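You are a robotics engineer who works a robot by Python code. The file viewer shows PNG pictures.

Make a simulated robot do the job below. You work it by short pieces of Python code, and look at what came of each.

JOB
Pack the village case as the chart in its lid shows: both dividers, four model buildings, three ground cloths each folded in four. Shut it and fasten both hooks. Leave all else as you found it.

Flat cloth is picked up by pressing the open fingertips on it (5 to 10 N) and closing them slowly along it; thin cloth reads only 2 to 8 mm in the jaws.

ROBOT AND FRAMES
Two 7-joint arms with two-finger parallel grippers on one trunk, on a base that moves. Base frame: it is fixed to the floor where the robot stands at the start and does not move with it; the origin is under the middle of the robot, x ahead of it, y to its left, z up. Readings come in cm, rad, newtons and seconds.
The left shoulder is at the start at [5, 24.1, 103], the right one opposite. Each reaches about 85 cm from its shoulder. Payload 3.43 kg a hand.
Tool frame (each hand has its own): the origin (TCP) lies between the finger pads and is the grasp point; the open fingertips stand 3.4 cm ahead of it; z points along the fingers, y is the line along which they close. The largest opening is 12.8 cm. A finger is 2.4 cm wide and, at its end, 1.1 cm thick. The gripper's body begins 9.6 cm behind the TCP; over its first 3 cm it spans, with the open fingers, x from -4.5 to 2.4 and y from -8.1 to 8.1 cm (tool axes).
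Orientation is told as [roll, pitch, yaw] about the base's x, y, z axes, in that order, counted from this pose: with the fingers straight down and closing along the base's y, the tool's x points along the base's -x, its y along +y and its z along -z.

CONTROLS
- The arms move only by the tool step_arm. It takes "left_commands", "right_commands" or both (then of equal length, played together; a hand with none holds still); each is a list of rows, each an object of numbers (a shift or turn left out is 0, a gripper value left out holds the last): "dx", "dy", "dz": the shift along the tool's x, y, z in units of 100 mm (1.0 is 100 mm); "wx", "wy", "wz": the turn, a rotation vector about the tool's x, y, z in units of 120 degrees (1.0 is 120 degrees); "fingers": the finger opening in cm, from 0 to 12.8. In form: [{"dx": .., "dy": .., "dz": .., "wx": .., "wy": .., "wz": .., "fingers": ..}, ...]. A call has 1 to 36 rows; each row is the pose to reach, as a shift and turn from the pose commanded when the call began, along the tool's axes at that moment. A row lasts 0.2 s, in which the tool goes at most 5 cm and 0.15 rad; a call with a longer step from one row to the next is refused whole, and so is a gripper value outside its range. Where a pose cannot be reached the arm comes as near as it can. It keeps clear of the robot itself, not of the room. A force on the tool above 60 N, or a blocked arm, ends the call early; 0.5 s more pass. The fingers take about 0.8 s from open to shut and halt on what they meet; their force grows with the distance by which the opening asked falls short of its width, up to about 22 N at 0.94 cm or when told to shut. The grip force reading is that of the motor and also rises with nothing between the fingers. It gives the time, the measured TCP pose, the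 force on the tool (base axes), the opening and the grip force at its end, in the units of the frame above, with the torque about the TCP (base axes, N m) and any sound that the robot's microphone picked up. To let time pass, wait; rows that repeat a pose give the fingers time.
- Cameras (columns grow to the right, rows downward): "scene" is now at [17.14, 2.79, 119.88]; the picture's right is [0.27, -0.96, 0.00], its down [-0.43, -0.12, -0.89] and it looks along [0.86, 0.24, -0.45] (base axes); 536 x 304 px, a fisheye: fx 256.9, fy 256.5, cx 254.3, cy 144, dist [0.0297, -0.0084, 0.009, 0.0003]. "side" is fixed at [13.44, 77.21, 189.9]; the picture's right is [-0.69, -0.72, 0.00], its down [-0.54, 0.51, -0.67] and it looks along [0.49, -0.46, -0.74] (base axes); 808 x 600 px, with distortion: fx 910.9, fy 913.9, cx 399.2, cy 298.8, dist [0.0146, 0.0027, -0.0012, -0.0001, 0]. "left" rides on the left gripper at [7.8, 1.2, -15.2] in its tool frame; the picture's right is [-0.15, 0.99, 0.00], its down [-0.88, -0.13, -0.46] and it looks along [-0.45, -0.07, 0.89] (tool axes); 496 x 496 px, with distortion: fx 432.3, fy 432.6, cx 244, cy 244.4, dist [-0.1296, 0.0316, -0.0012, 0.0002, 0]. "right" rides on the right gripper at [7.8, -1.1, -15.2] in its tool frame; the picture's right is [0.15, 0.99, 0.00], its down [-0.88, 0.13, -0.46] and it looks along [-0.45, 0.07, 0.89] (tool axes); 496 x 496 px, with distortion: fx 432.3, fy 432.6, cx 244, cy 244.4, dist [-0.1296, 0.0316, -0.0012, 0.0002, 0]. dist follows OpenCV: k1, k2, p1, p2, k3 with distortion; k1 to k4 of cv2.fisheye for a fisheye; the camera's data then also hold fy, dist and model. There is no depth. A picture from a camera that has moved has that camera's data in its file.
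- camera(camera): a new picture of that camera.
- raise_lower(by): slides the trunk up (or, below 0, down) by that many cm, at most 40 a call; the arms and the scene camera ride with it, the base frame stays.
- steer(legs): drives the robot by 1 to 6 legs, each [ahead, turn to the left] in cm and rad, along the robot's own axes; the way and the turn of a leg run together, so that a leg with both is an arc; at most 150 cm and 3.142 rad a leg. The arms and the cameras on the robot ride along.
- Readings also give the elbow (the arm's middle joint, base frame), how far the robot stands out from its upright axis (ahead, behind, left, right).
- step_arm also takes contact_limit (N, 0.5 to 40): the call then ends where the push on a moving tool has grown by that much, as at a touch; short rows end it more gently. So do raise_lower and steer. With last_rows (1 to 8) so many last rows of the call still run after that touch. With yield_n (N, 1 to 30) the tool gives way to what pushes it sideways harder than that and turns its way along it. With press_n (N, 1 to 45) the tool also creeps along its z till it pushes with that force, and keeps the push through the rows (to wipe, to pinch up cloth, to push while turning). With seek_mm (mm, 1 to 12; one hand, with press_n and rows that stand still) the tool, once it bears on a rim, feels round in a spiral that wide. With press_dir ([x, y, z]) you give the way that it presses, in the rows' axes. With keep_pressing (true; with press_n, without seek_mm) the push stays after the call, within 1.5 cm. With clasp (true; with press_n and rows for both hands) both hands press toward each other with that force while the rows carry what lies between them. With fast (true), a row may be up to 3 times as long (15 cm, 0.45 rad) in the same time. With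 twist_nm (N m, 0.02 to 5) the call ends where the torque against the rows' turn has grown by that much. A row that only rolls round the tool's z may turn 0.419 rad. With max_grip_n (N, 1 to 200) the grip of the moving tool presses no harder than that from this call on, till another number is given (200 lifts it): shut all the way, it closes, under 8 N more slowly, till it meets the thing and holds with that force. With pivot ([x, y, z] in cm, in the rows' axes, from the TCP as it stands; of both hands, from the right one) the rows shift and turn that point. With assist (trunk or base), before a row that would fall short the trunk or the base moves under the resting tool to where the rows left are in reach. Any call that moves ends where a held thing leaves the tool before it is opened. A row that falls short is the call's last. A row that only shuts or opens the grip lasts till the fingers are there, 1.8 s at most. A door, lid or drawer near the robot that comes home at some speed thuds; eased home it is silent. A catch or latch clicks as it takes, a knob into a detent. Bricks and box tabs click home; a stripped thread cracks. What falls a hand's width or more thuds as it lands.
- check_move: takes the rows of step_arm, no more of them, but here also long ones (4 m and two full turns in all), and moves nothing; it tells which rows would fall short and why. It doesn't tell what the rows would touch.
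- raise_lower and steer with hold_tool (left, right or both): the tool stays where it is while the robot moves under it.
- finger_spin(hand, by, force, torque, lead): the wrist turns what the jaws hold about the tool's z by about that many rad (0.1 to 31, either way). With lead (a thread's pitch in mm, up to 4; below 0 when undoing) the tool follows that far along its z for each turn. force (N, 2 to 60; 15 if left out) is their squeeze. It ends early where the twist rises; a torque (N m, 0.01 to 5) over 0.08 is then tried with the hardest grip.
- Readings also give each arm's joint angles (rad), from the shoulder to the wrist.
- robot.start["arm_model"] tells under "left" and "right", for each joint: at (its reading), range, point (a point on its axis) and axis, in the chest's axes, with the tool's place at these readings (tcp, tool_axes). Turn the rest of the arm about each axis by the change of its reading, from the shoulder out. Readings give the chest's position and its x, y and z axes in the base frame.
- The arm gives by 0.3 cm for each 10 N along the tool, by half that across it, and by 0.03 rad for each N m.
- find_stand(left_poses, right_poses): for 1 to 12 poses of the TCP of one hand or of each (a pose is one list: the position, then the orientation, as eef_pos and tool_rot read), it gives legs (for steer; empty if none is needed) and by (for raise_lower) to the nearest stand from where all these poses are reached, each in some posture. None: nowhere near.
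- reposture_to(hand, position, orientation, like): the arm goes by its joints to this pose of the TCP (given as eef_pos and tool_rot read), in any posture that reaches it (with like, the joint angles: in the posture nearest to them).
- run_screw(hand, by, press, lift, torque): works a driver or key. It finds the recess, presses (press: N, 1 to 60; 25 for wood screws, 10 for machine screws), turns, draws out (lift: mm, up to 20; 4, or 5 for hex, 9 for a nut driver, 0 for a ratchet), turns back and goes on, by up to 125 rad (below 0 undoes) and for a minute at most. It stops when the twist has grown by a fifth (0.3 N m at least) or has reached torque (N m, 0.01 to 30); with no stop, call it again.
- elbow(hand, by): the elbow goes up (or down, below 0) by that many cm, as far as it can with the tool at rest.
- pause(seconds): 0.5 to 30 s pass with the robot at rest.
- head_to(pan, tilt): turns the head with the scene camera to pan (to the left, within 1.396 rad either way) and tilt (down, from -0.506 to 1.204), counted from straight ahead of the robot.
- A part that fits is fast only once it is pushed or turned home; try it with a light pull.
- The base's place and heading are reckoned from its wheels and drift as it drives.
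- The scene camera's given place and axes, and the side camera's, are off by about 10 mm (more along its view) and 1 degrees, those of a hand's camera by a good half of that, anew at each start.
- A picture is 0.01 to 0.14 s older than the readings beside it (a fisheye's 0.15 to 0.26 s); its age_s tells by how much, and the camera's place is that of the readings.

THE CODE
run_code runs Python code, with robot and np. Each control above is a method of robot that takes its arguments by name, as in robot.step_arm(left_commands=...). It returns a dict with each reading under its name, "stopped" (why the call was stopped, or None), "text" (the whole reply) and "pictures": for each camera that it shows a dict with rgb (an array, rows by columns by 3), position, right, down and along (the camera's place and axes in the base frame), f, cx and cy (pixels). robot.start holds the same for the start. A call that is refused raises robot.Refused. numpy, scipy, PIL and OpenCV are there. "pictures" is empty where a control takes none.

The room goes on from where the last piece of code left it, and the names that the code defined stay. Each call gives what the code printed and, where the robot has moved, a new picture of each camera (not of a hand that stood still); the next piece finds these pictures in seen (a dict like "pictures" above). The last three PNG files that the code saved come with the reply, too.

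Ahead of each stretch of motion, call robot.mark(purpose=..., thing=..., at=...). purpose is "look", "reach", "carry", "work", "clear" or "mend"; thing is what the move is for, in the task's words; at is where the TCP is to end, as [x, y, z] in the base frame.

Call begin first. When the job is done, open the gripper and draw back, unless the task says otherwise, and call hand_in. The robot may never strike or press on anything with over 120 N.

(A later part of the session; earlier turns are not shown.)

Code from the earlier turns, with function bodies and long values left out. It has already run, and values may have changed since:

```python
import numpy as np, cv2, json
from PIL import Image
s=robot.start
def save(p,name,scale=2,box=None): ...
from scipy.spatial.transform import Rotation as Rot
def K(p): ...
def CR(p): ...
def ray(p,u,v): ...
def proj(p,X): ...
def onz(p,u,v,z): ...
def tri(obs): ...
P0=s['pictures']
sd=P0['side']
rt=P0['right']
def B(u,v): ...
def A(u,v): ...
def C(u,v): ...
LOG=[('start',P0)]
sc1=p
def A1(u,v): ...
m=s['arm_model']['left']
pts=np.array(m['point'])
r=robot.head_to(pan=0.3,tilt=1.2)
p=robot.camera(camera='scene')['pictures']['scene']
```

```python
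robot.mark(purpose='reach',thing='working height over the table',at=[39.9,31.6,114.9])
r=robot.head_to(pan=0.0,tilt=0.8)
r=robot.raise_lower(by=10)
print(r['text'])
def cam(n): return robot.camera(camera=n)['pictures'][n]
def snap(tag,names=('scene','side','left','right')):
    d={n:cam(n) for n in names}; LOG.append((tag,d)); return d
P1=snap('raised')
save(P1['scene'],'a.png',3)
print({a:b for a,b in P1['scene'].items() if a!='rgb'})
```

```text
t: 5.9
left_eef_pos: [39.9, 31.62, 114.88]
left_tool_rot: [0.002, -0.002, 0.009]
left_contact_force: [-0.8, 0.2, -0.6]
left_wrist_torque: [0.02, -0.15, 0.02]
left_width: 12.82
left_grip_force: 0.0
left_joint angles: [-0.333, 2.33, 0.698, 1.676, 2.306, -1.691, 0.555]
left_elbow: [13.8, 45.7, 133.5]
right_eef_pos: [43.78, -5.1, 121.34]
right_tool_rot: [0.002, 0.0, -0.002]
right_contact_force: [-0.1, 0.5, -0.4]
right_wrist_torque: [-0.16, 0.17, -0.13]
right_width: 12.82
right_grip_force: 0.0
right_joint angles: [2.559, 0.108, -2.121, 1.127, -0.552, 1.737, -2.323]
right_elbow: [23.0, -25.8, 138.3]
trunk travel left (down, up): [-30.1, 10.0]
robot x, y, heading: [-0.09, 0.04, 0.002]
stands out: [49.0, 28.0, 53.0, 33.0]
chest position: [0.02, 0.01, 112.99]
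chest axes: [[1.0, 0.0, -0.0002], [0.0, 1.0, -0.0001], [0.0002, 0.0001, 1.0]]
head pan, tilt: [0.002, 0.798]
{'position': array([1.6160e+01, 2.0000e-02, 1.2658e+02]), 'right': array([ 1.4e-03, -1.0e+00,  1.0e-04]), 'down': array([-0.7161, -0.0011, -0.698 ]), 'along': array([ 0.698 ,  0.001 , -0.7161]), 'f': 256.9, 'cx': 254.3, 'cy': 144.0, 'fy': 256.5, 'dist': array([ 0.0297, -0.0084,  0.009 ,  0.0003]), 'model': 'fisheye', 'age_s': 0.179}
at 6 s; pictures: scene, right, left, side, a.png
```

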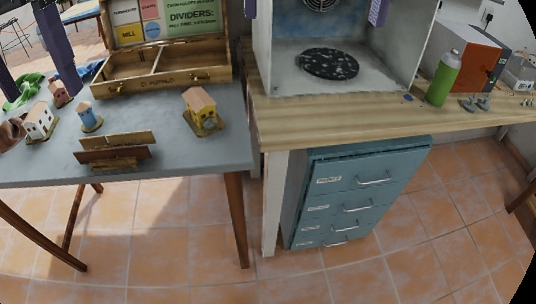

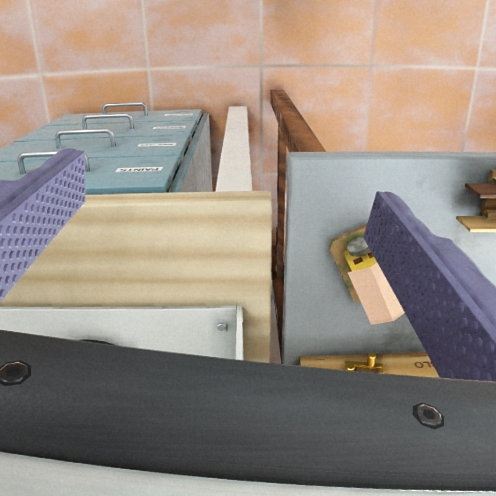

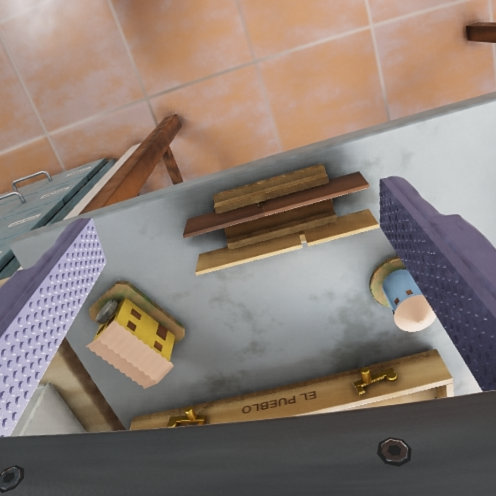

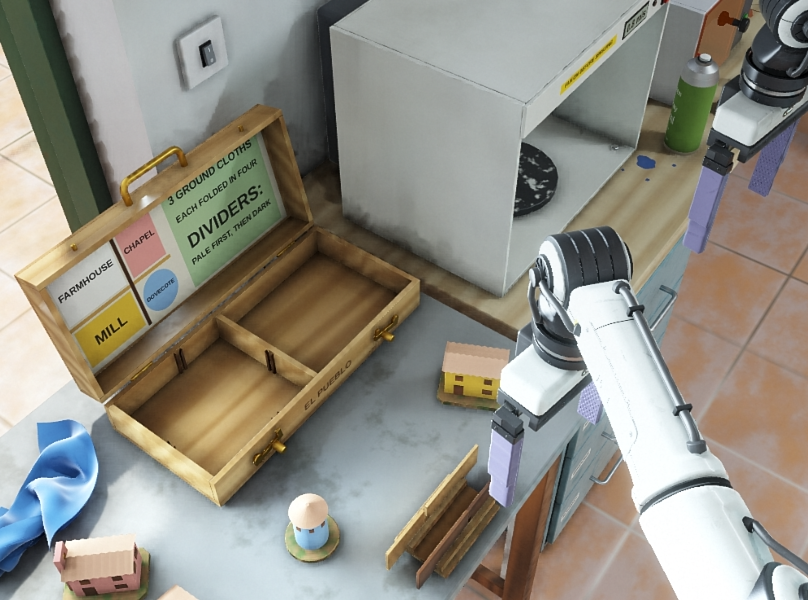

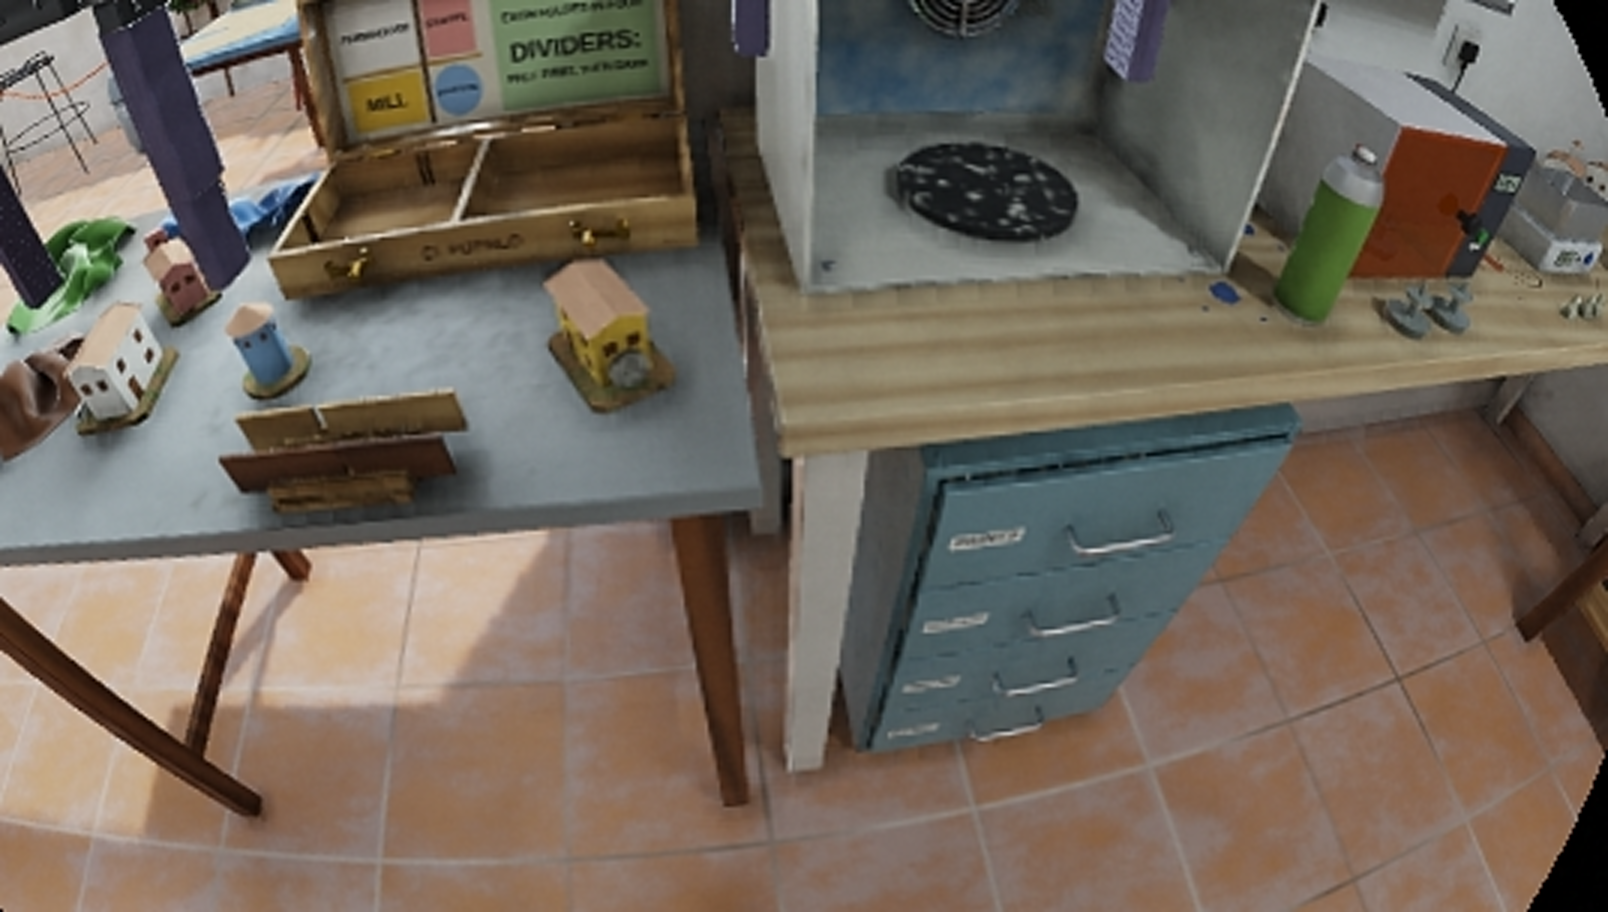

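```python
robot.mark(purpose='reach',thing='stand in front of the village case',at=[57.4,79.7,114.9])
r=robot.steer(legs=[[0,1.2],[37.1,0],[12.5,-1.043]])
print(r['text'])
P2=snap('stand1')
save(P2['scene'],'a.png',3)
save(P2['right'],'b.png',2.5)
save(P2['left'],'c.png',2.5)
```

```text
t: 14.0
left_eef_pos: [57.96, 79.25, 114.88]
left_tool_rot: [0.002, -0.002, 0.157]
left_contact_force: [-0.7, -0.9, -0.8]
left_wrist_torque: [0.12, -0.21, 0.03]
left_width: 12.82
left_grip_force: 0.0
left_joint angles: [-0.333, 2.332, 0.698, 1.676, 2.306, -1.689, 0.555]
left_elbow: [30.0, 89.3, 133.6]
right_eef_pos: [67.17, 43.53, 121.43]
right_tool_rot: [0.002, 0.0, 0.148]
right_contact_force: [1.1, -0.2, 0.1]
right_wrist_torque: [0.02, 0.31, -0.07]
right_width: 12.82
right_grip_force: 0.0
right_joint angles: [2.559, 0.11, -2.117, 1.126, -0.553, 1.74, -2.321]
right_elbow: [49.7, 20.0, 138.3]
trunk travel left (down, up): [-30.1, 10.0]
robot x, y, heading: [23.26, 41.88, 0.147]
stands out: [48.0, 28.0, 53.0, 33.0]
chest position: [23.16, 42.13, 112.99]
chest axes: [[0.989, 0.1478, -0.0002], [-0.1478, 0.989, 0.0], [0.0002, 0.0, 1.0]]
head pan, tilt: [0.002, 0.798]
at 14 s; pictures: scene, right, left, side, a.png, b.png, c.png
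```

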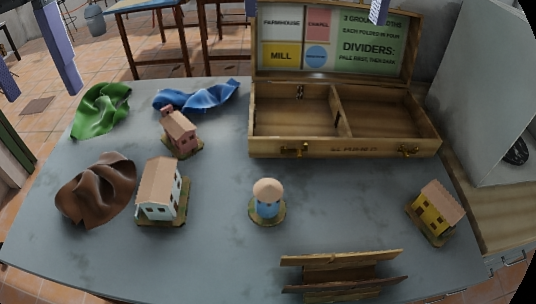

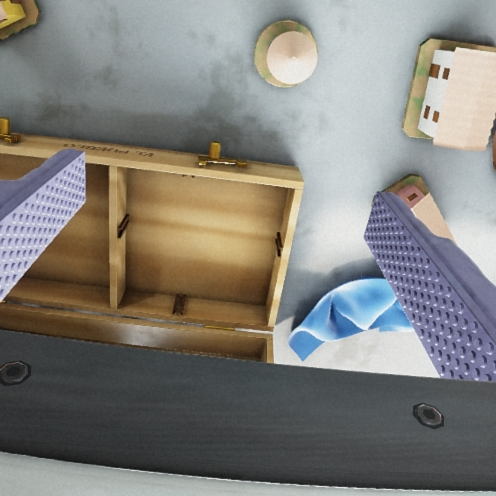

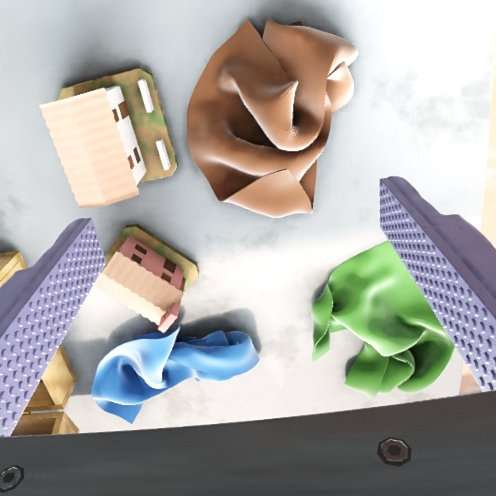

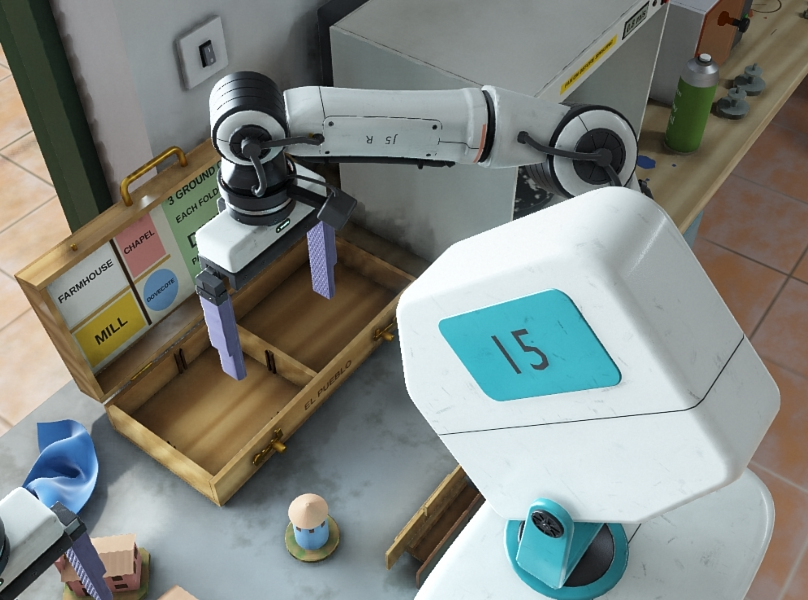

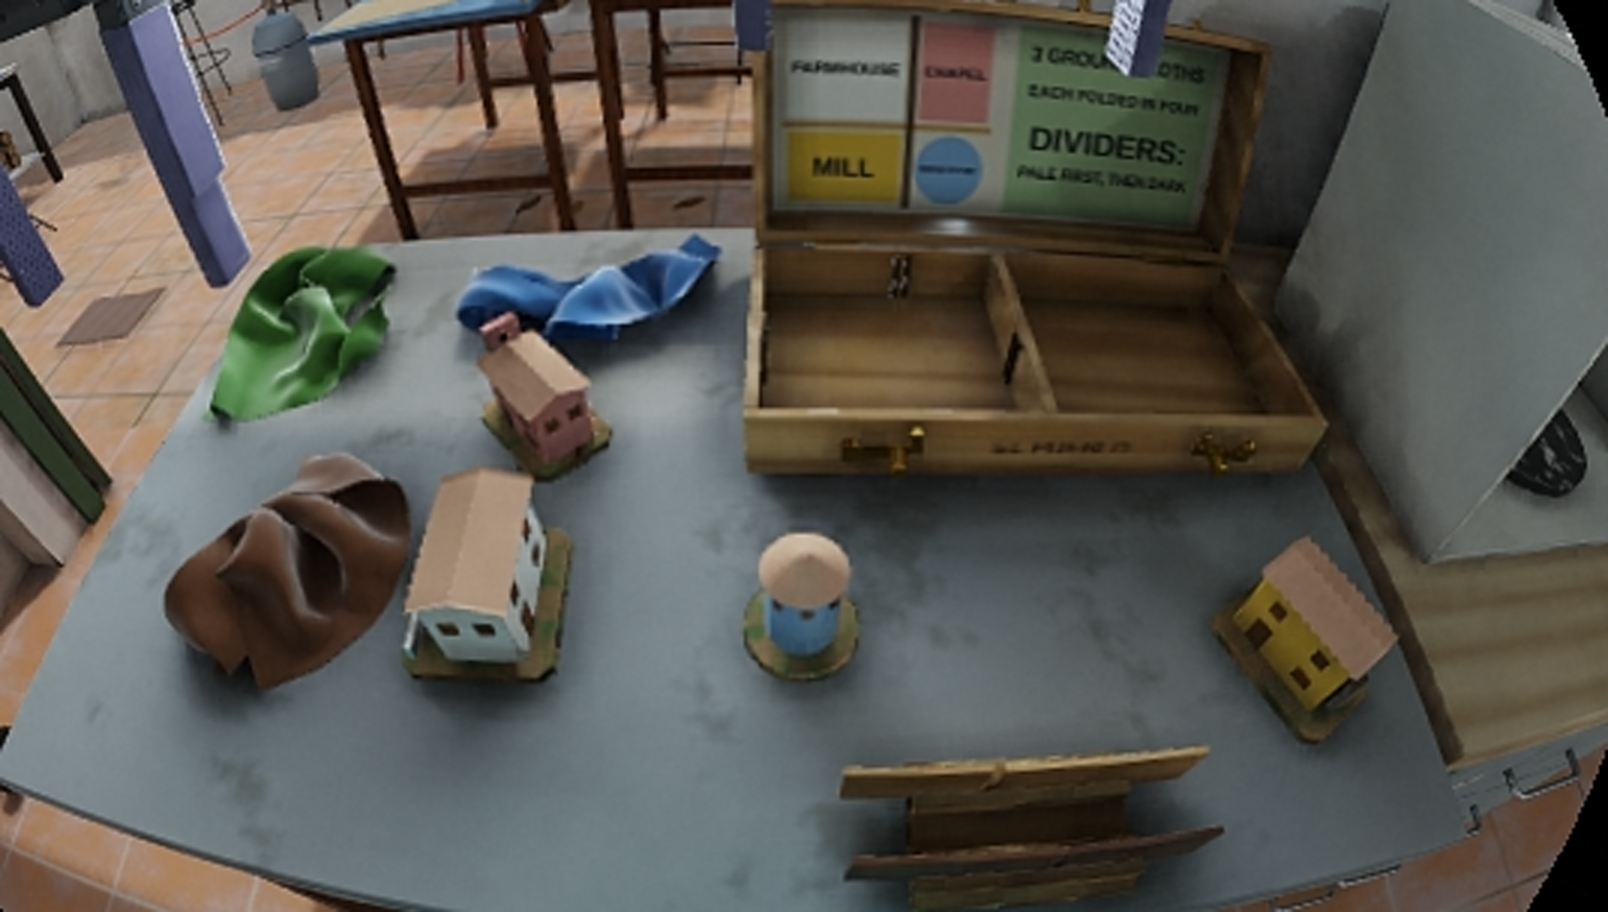

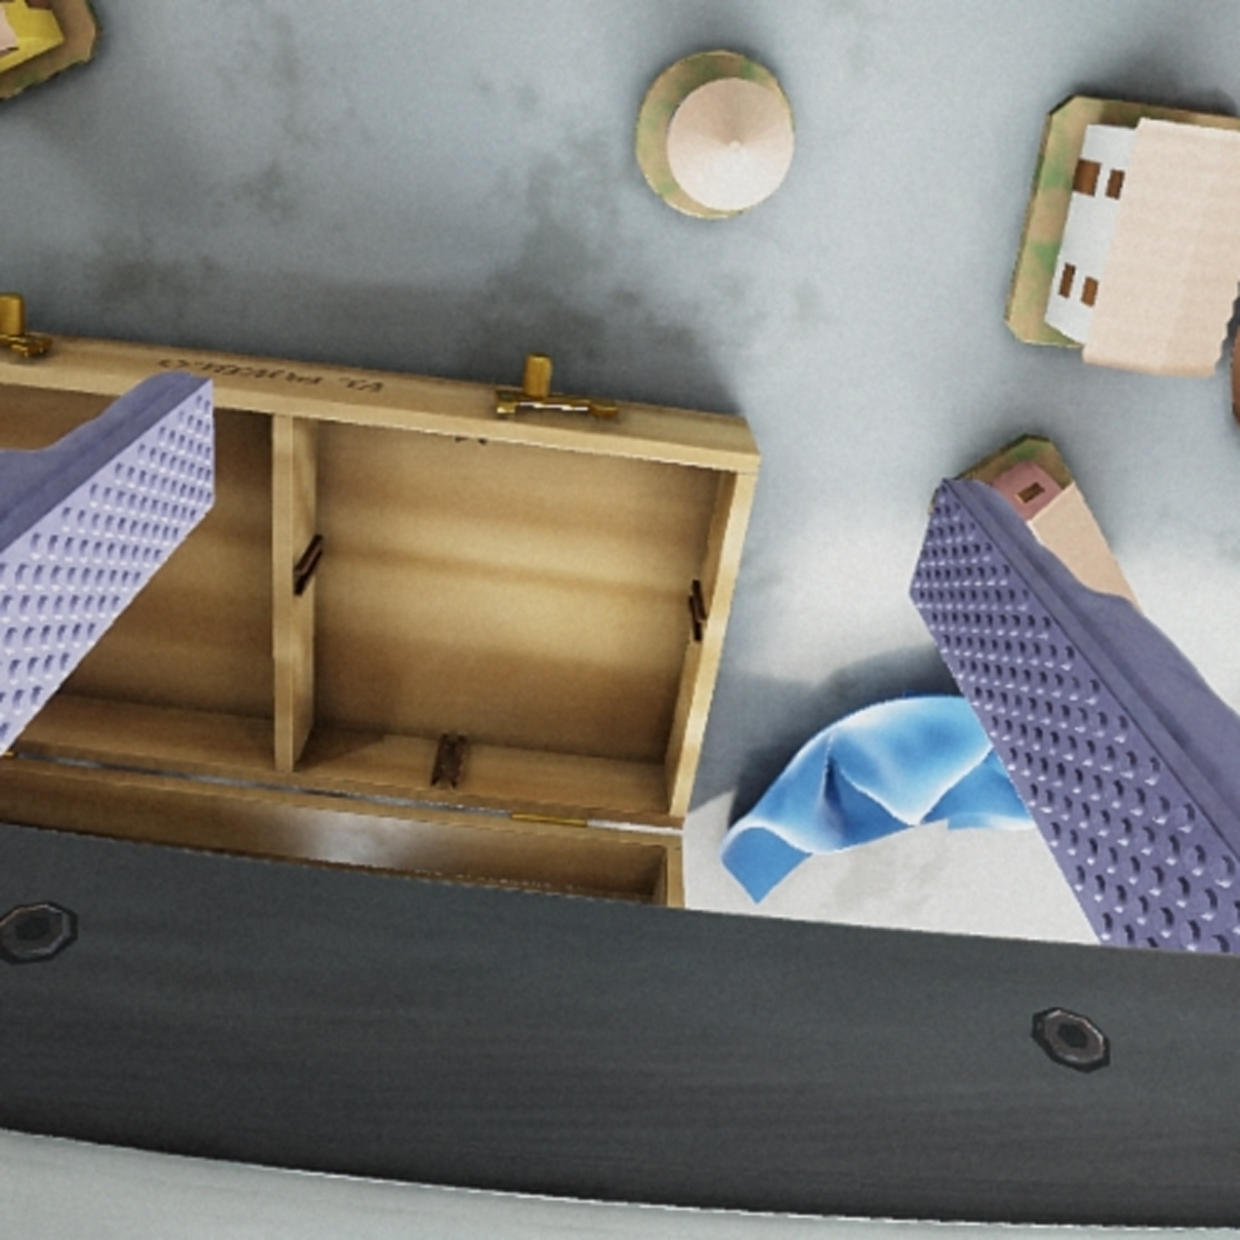

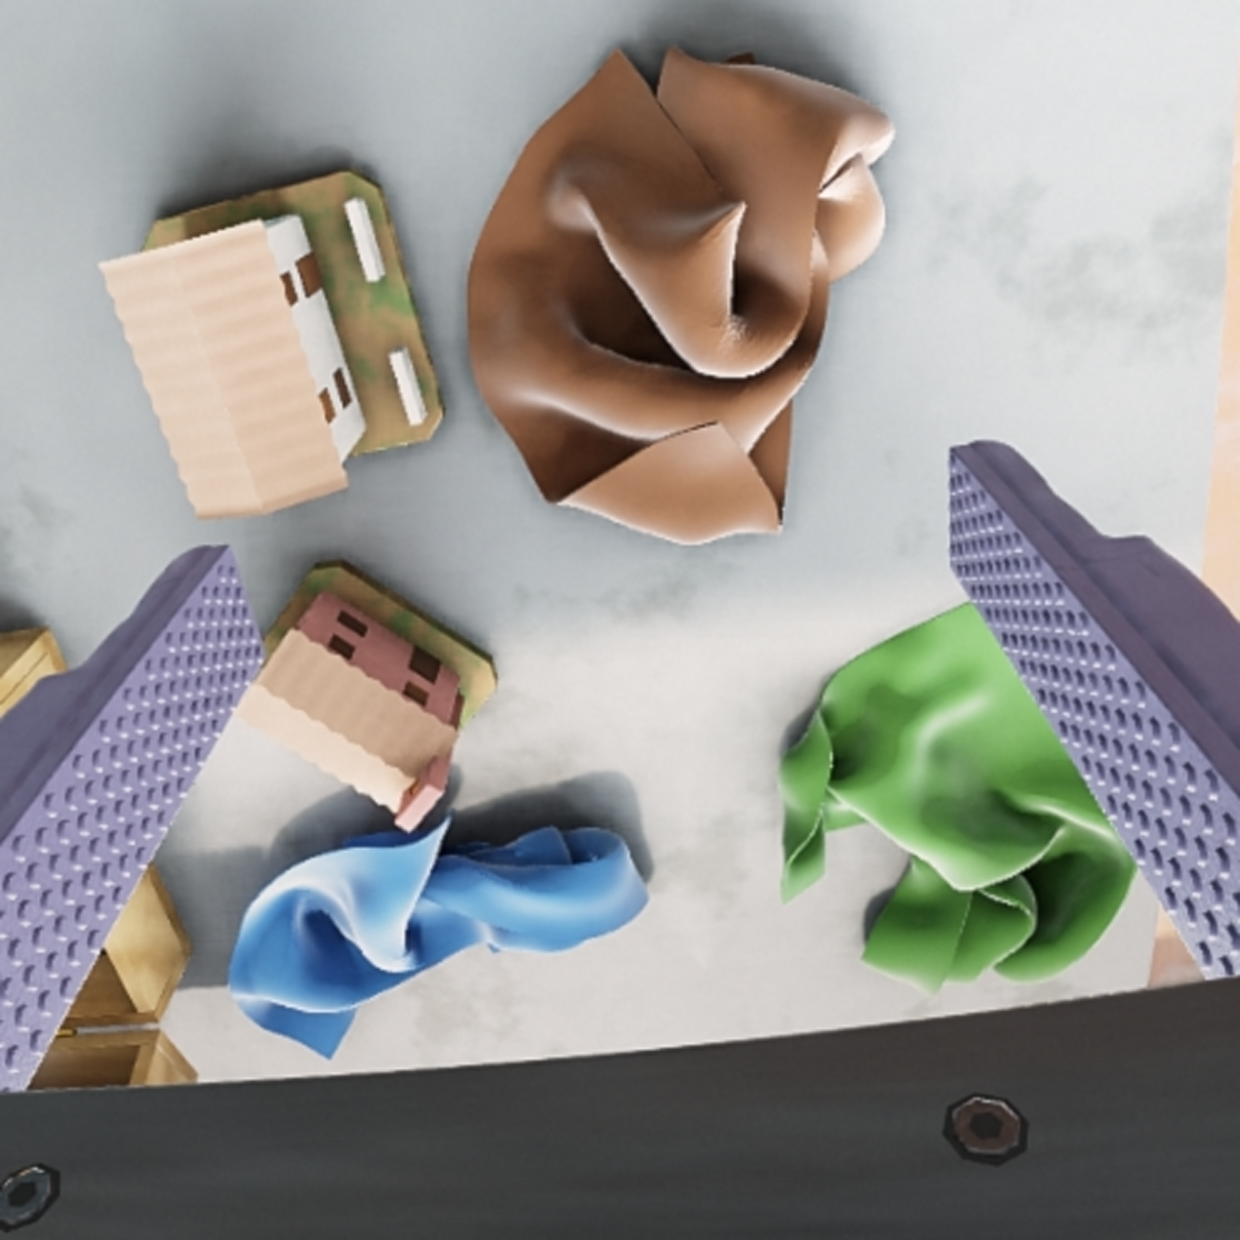

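```python
def avgcam(n,k=4):
    ps=[cam(n) for _ in range(k)]
    p=dict(ps[0]); p['rgb']=np.mean([q['rgb'].astype(float) for q in ps],0).round().astype(np.uint8); return p
V={}
def addview(name,p,camname,stand):
    p=dict(p); p['cam']=camname; p['stand']=stand; V[name]=p; return p
for n in ('scene','left','right','side'):
    addview(n+'0',P0[n],n,0); addview(n+'1',P1[n],n,0); addview(n+'2',avgcam(n),n,1)
addview('scene0b',sc1,'scene',0)
def crop(p,cx,cy,hw,hh=None,S=None,pts=None,lines=None,gain=None):
    im=p['rgb'] if isinstance(p,dict) else p
    hh=hh or hw
    S=S or max(1,int(600/(2*hw)))
    x0,y0=int(round(cx-hw)),int(round(cy-hh))
    M=np.array([[S,0,-(x0)*S],[0,S,-(y0)*S]],float)
    out=cv2.warpAffine(im,M,(int(2*hw*S),int(2*hh*S)),flags=cv2.INTER_CUBIC)
    if gain: out=(255*(out/255.)**gain).clip(0,255).astype(np.uint8)
    out=np.ascontiguousarray(out)
    st=5 if S>=10 else 10 if S>=4 else 20 if S>=2 else 50
    for x in range((x0//st+1)*st,int(x0+2*hw),st):
        cv2.line(out,((x-x0)*S,0),((x-x0)*S,6),(255,0,0),1); cv2.putText(out,str(x),((x-x0)*S-12,18),0,0.38,(255,0,0),1)
    for y in range((y0//st+1)*st,int(y0+2*hh),st):
        cv2.line(out,(0,(y-y0)*S),(6,(y-y0)*S),(255,0,0),1); cv2.putText(out,str(y),(8,(y-y0)*S+4),0,0.38,(255,0,0),1)
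    if lines is not None:
        for L in lines:
            L=np.array(L)
            if (L<-5000).any(): continue
            q=((L-[x0,y0])*S*16).round().astype(np.int32)
            cv2.polylines(out,[q],False,(0,255,255),1,cv2.LINE_AA,4)
    if pts is not None:
        for q in pts:
            if q[0]<-5000: continue
            cv2.drawMarker(out,(int(round((q[0]-x0)*S)),int(round((q[1]-y0)*S))),(255,0,255),cv2.MARKER_CROSS,7,1)
    print('crop origin',(x0,y0),'scale',S)
    return out
def put(im,name): Image.fromarray(im).save(name)
def Rrpy(rpy): return Rot.from_euler('xyz',rpy).as_matrix()@np.diag([-1.,1,-1])
def rpyR(R): return Rot.from_matrix(R@np.diag([-1.,1,-1])).as_euler('xyz')
ST=r
for h in ('left','right'):
    R=Rrpy(r[h+'_tool_rot']); t=np.array(r[h+'_eef_pos'])
    tips=[t+R@np.array([a,b,3.4]) for a in(1.2,-1.2) for b in (-6.41,6.41)]
    q=proj(V[h+'2'],tips); print(h,q)
    print('cam in tool',R.T@(V[h+'2']['position']-t), (CR(V[h+'2'])@R).round(4))
    put(np.hstack([crop(V[h+'2'],q[0,0],q[0,1]+20,45,pts=q,S=7),crop(V[h+'2'],q[1,0],q[1,1]+20,45,pts=q,S=7)]),h+'.png')
```

```text
left [[107.00254194 205.66294891]
 [382.72903012 167.30437643]
 [120.69972127 250.37399662]
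 [383.0676297  215.73065576]]
cam in tool [  7.72309233   1.06548816 -15.2233761 ] [[-1.455e-01  9.894e-01  8.000e-04]
 [-8.798e-01 -1.290e-01 -4.574e-01]
 [-4.524e-01 -6.720e-02  8.893e-01]]
crop origin (62, 181) scale 7
crop origin (338, 142) scale 7
right [[106.99811376 166.59634876]
 [381.21518658 205.570199  ]
 [106.44906858 214.79448797]
 [367.45850873 250.08745436]]
cam in tool [  7.72853952  -1.08184707 -15.33219436] [[ 0.1478  0.9891  0.0014]
 [-0.8797  0.132  -0.4569]
 [-0.4521  0.0663  0.8894]]
crop origin (62, 142) scale 7
crop origin (336, 181) scale 7
at 14 s; pictures: left.png, right.png
```

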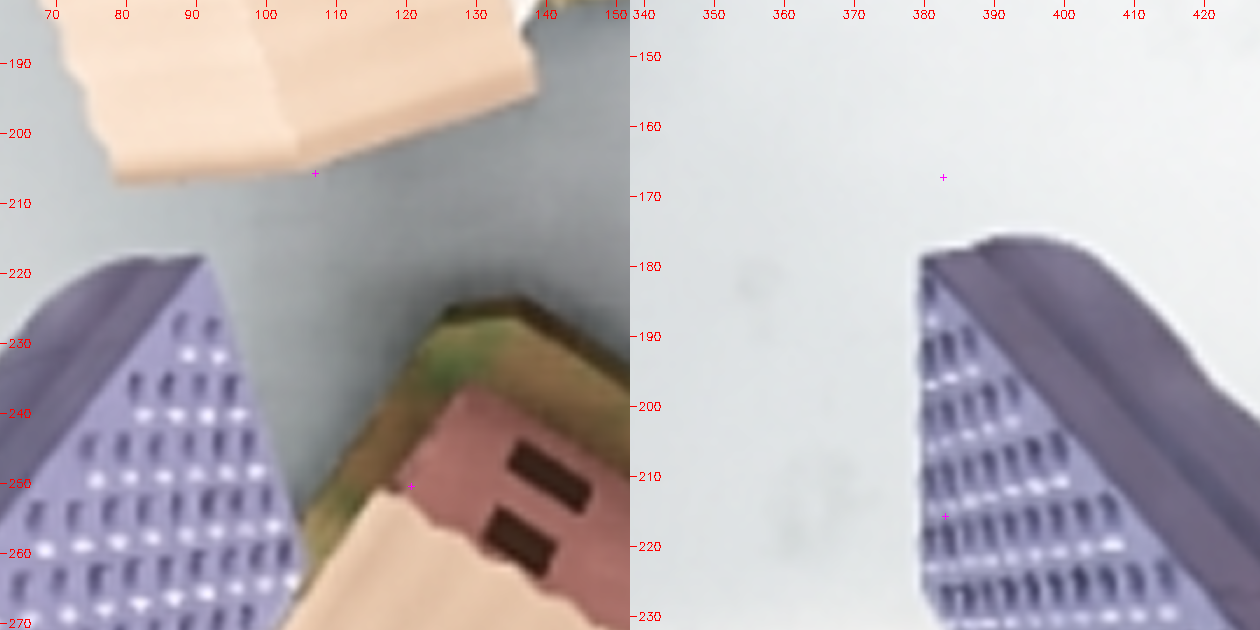

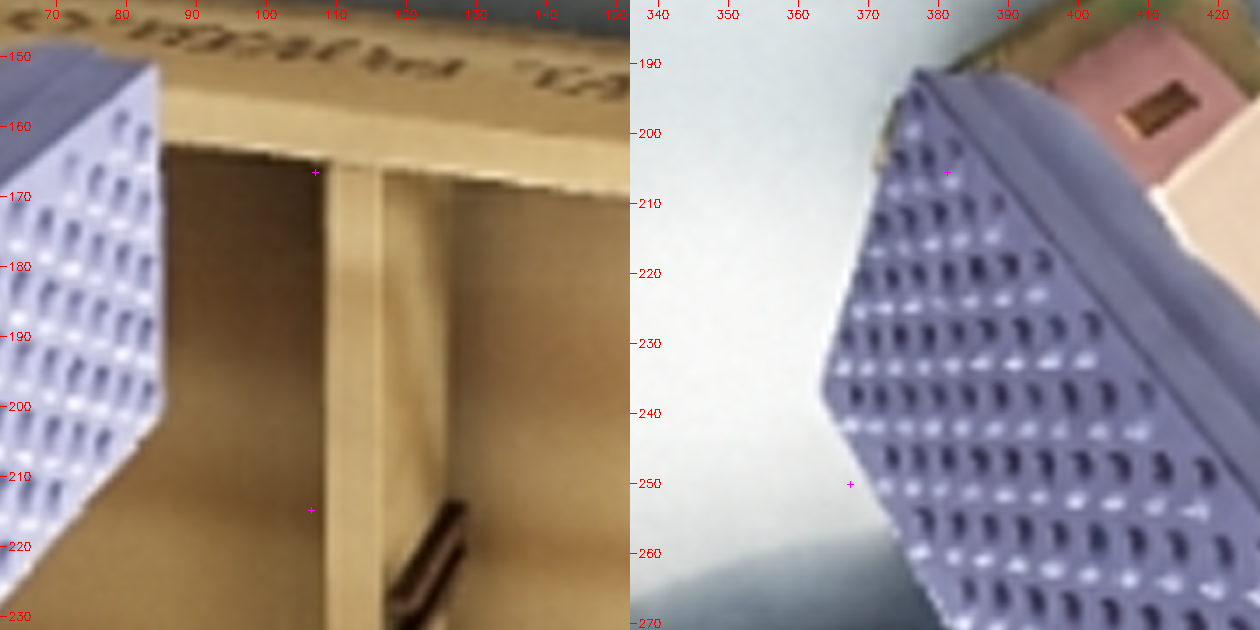

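```python
put(crop(V['right2'],200,250,120,120,S=6),'a.png')
put(crop(V['side1'],220,380,130,140,S=5),'b.png')
put(crop(V['scene2'],345,110,110,60,S=7,gain=0.7),'c.png')
```

```text
crop origin (80, 130) scale 6
crop origin (90, 240) scale 5
crop origin (235, 50) scale 7
at 14 s; pictures: a.png, b.png, c.png
```

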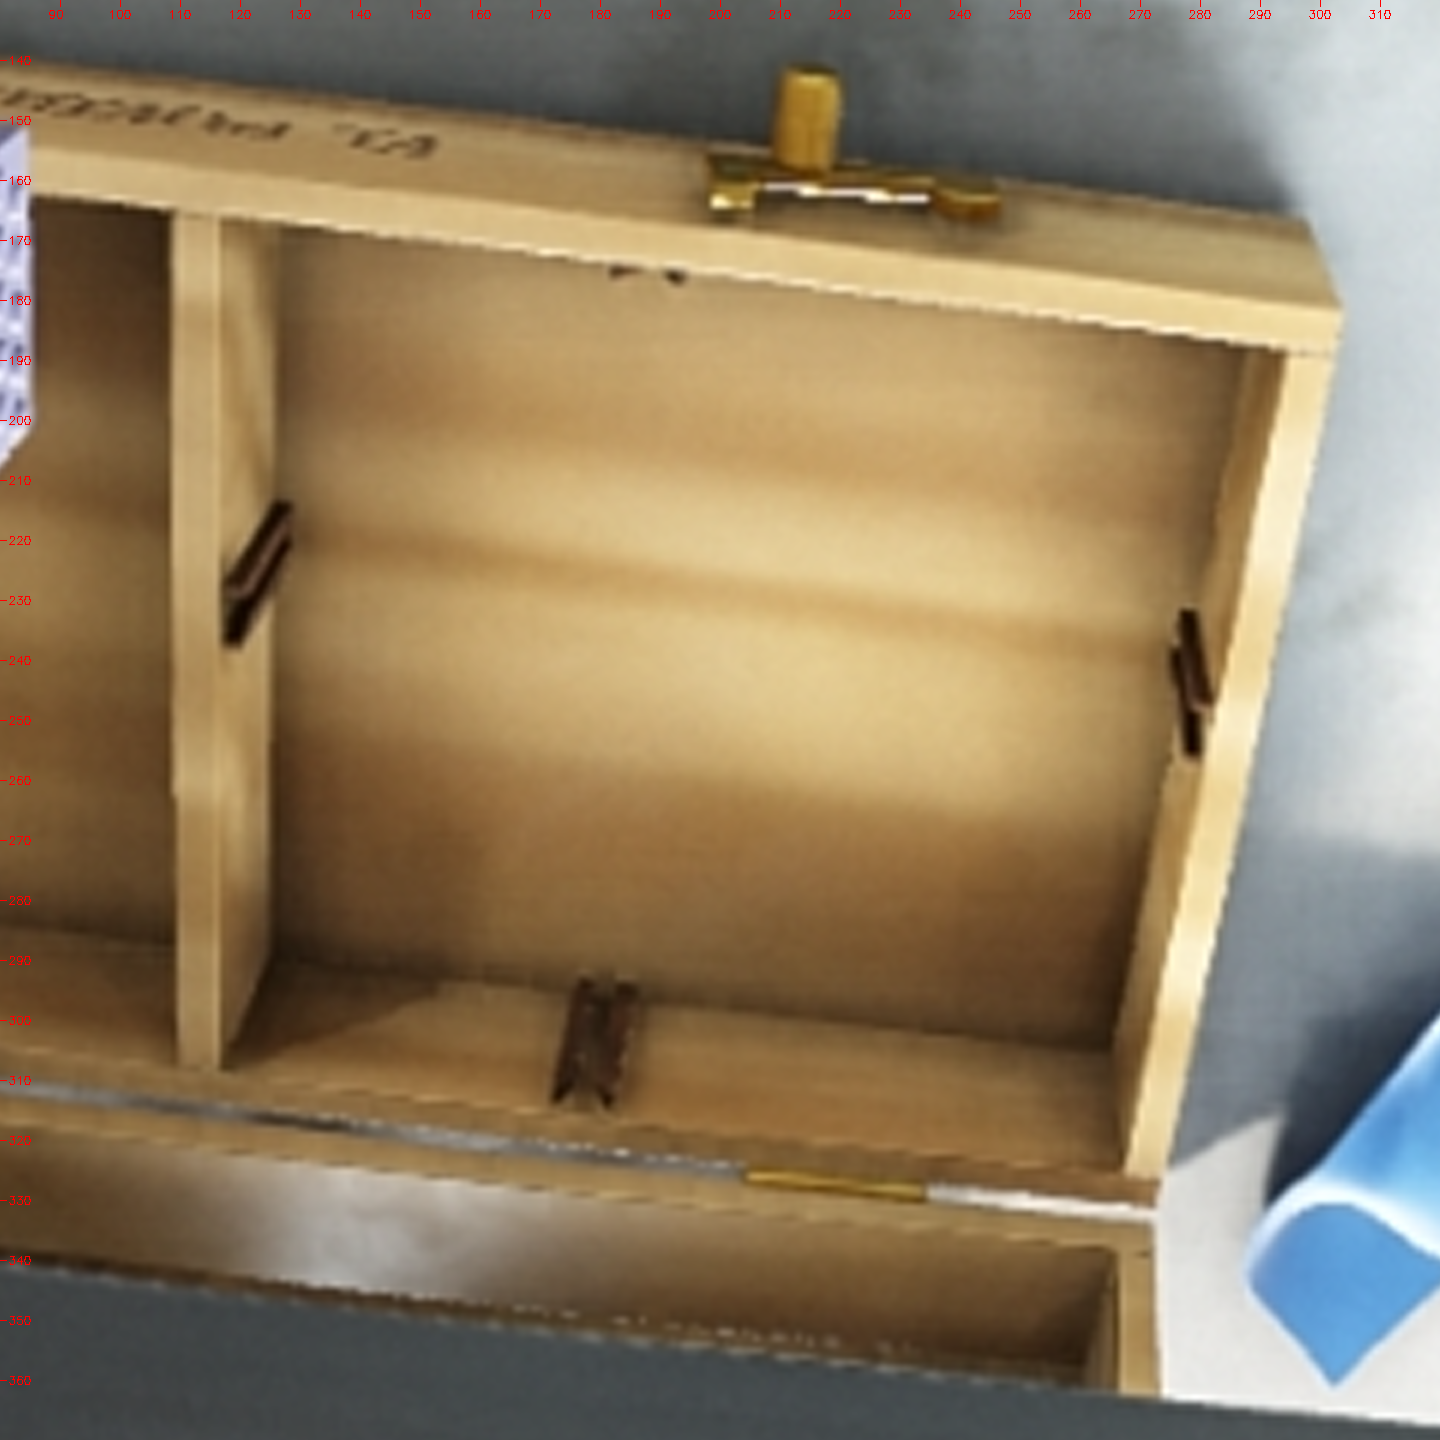

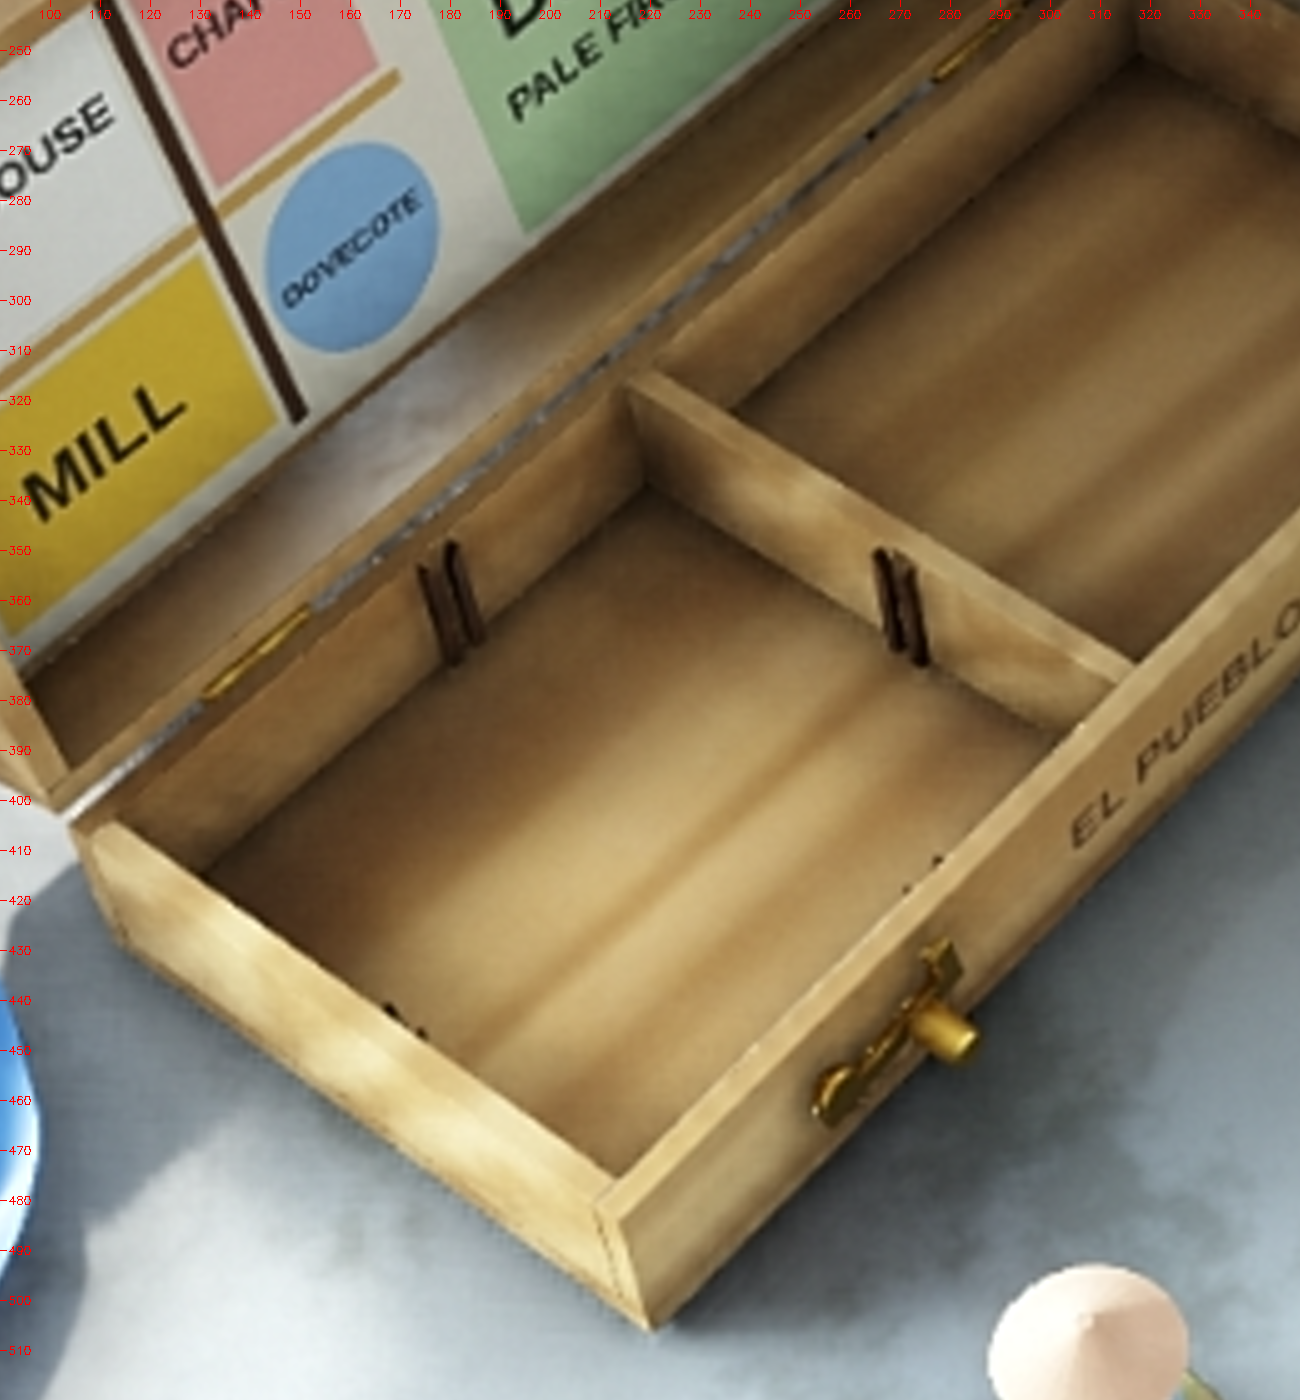

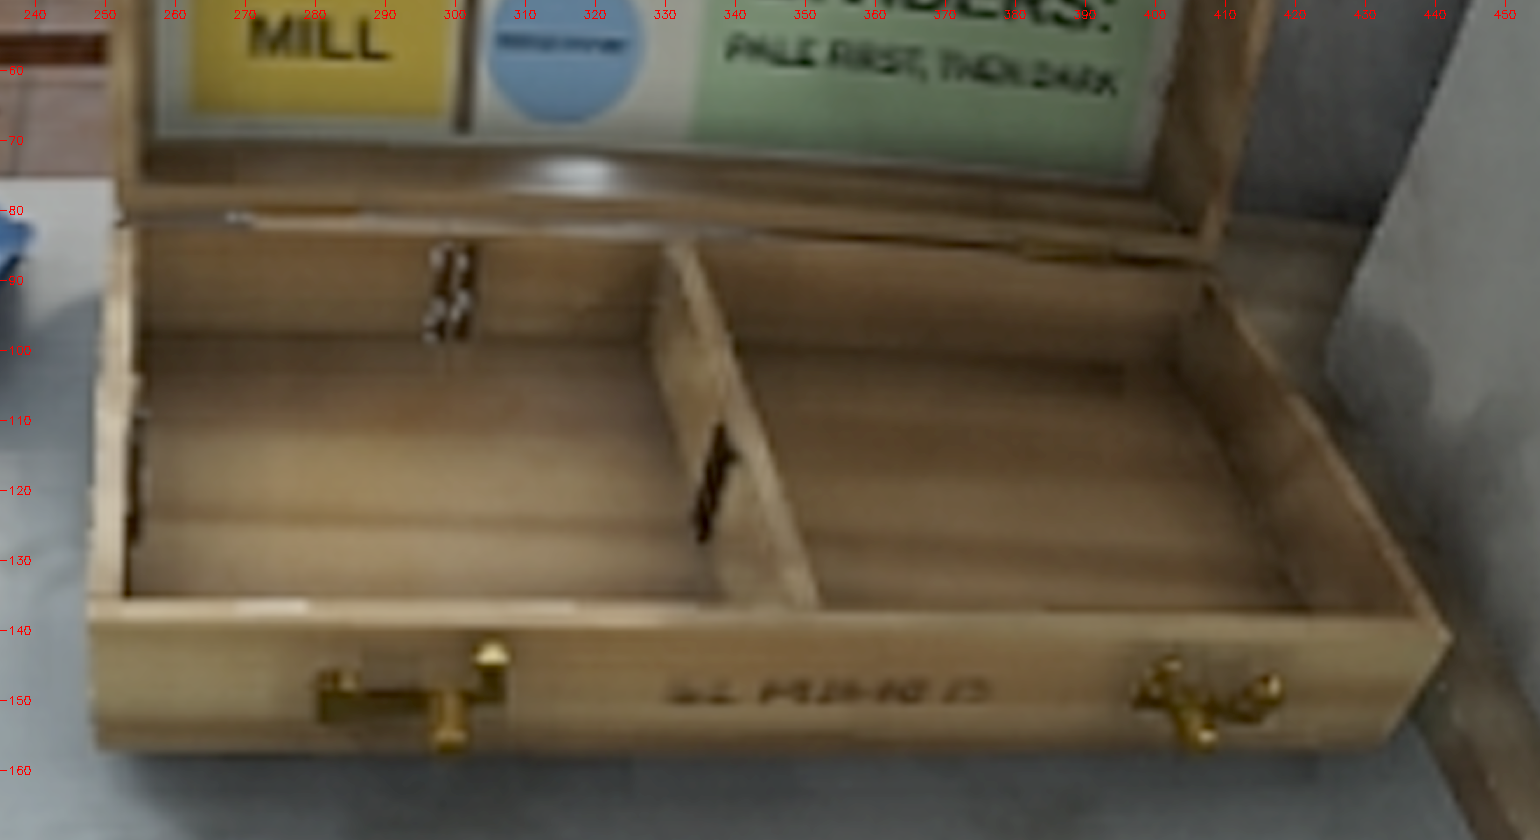

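```python
OBS=[]
def ob(view,org,S,**k):
    for n,(a,b) in k.items(): OBS.append((view,n,org[0]+a/S,org[1]+b/S))
ob('right2',(80,130),6,FLT=(1342,305),FLB=(1304,218),FLTi=(1286,349),BLTi=(1125,1173),BLT=(1157,1206),PFL=(220,217),PFR=(172,211),PBL=(220,1070),PBR=(178,1066),PBLf=(272,953),BLf=(1113,1052),hLr=(747,1177),hLl=(925,1194),knobL=(812,68))
ob('side1',(90,240),5,FLT=(620,1222),FLB=(653,1331),FLTi=(622,1181),BLTi=(119,821),BLT=(70,823),BLB=(121,948),PFL=(1117,684),PFR=(1138,665),PBL=(628,385),PBR=(652,367),PBLf=(646,487),hLr=(308,612),hLl=(204,698),knobL=(966,1046),apex=(1088,1322),BRf=(1138,55))
ob('scene2',(235,50),7,FLT=(88,617),FLB=(98,748),FLTi=(125,598),BLTi=(133,230),FRT=(1452,636),FRB=(1385,742),PFL=(795,606),PFR=(822,607),PBL=(667,243),PBR=(689,244),hLl=(250,217),hLr=(358,218),knobL=(451,738),knobR=(1203,738),BRTi=(1203,283))
put(crop(V['left1'],270,290,190,145,S=4),'a.png')
put(crop(V['side1'],410,400,120,200,S=4),'b.png')
put(crop(V['scene2'],370,235,110,70,S=7,gain=0.7),'c.png')
```

```text
crop origin (80, 145) scale 4
crop origin (290, 200) scale 4
crop origin (260, 165) scale 7
at 14 s; pictures: a.png, b.png, c.png
```

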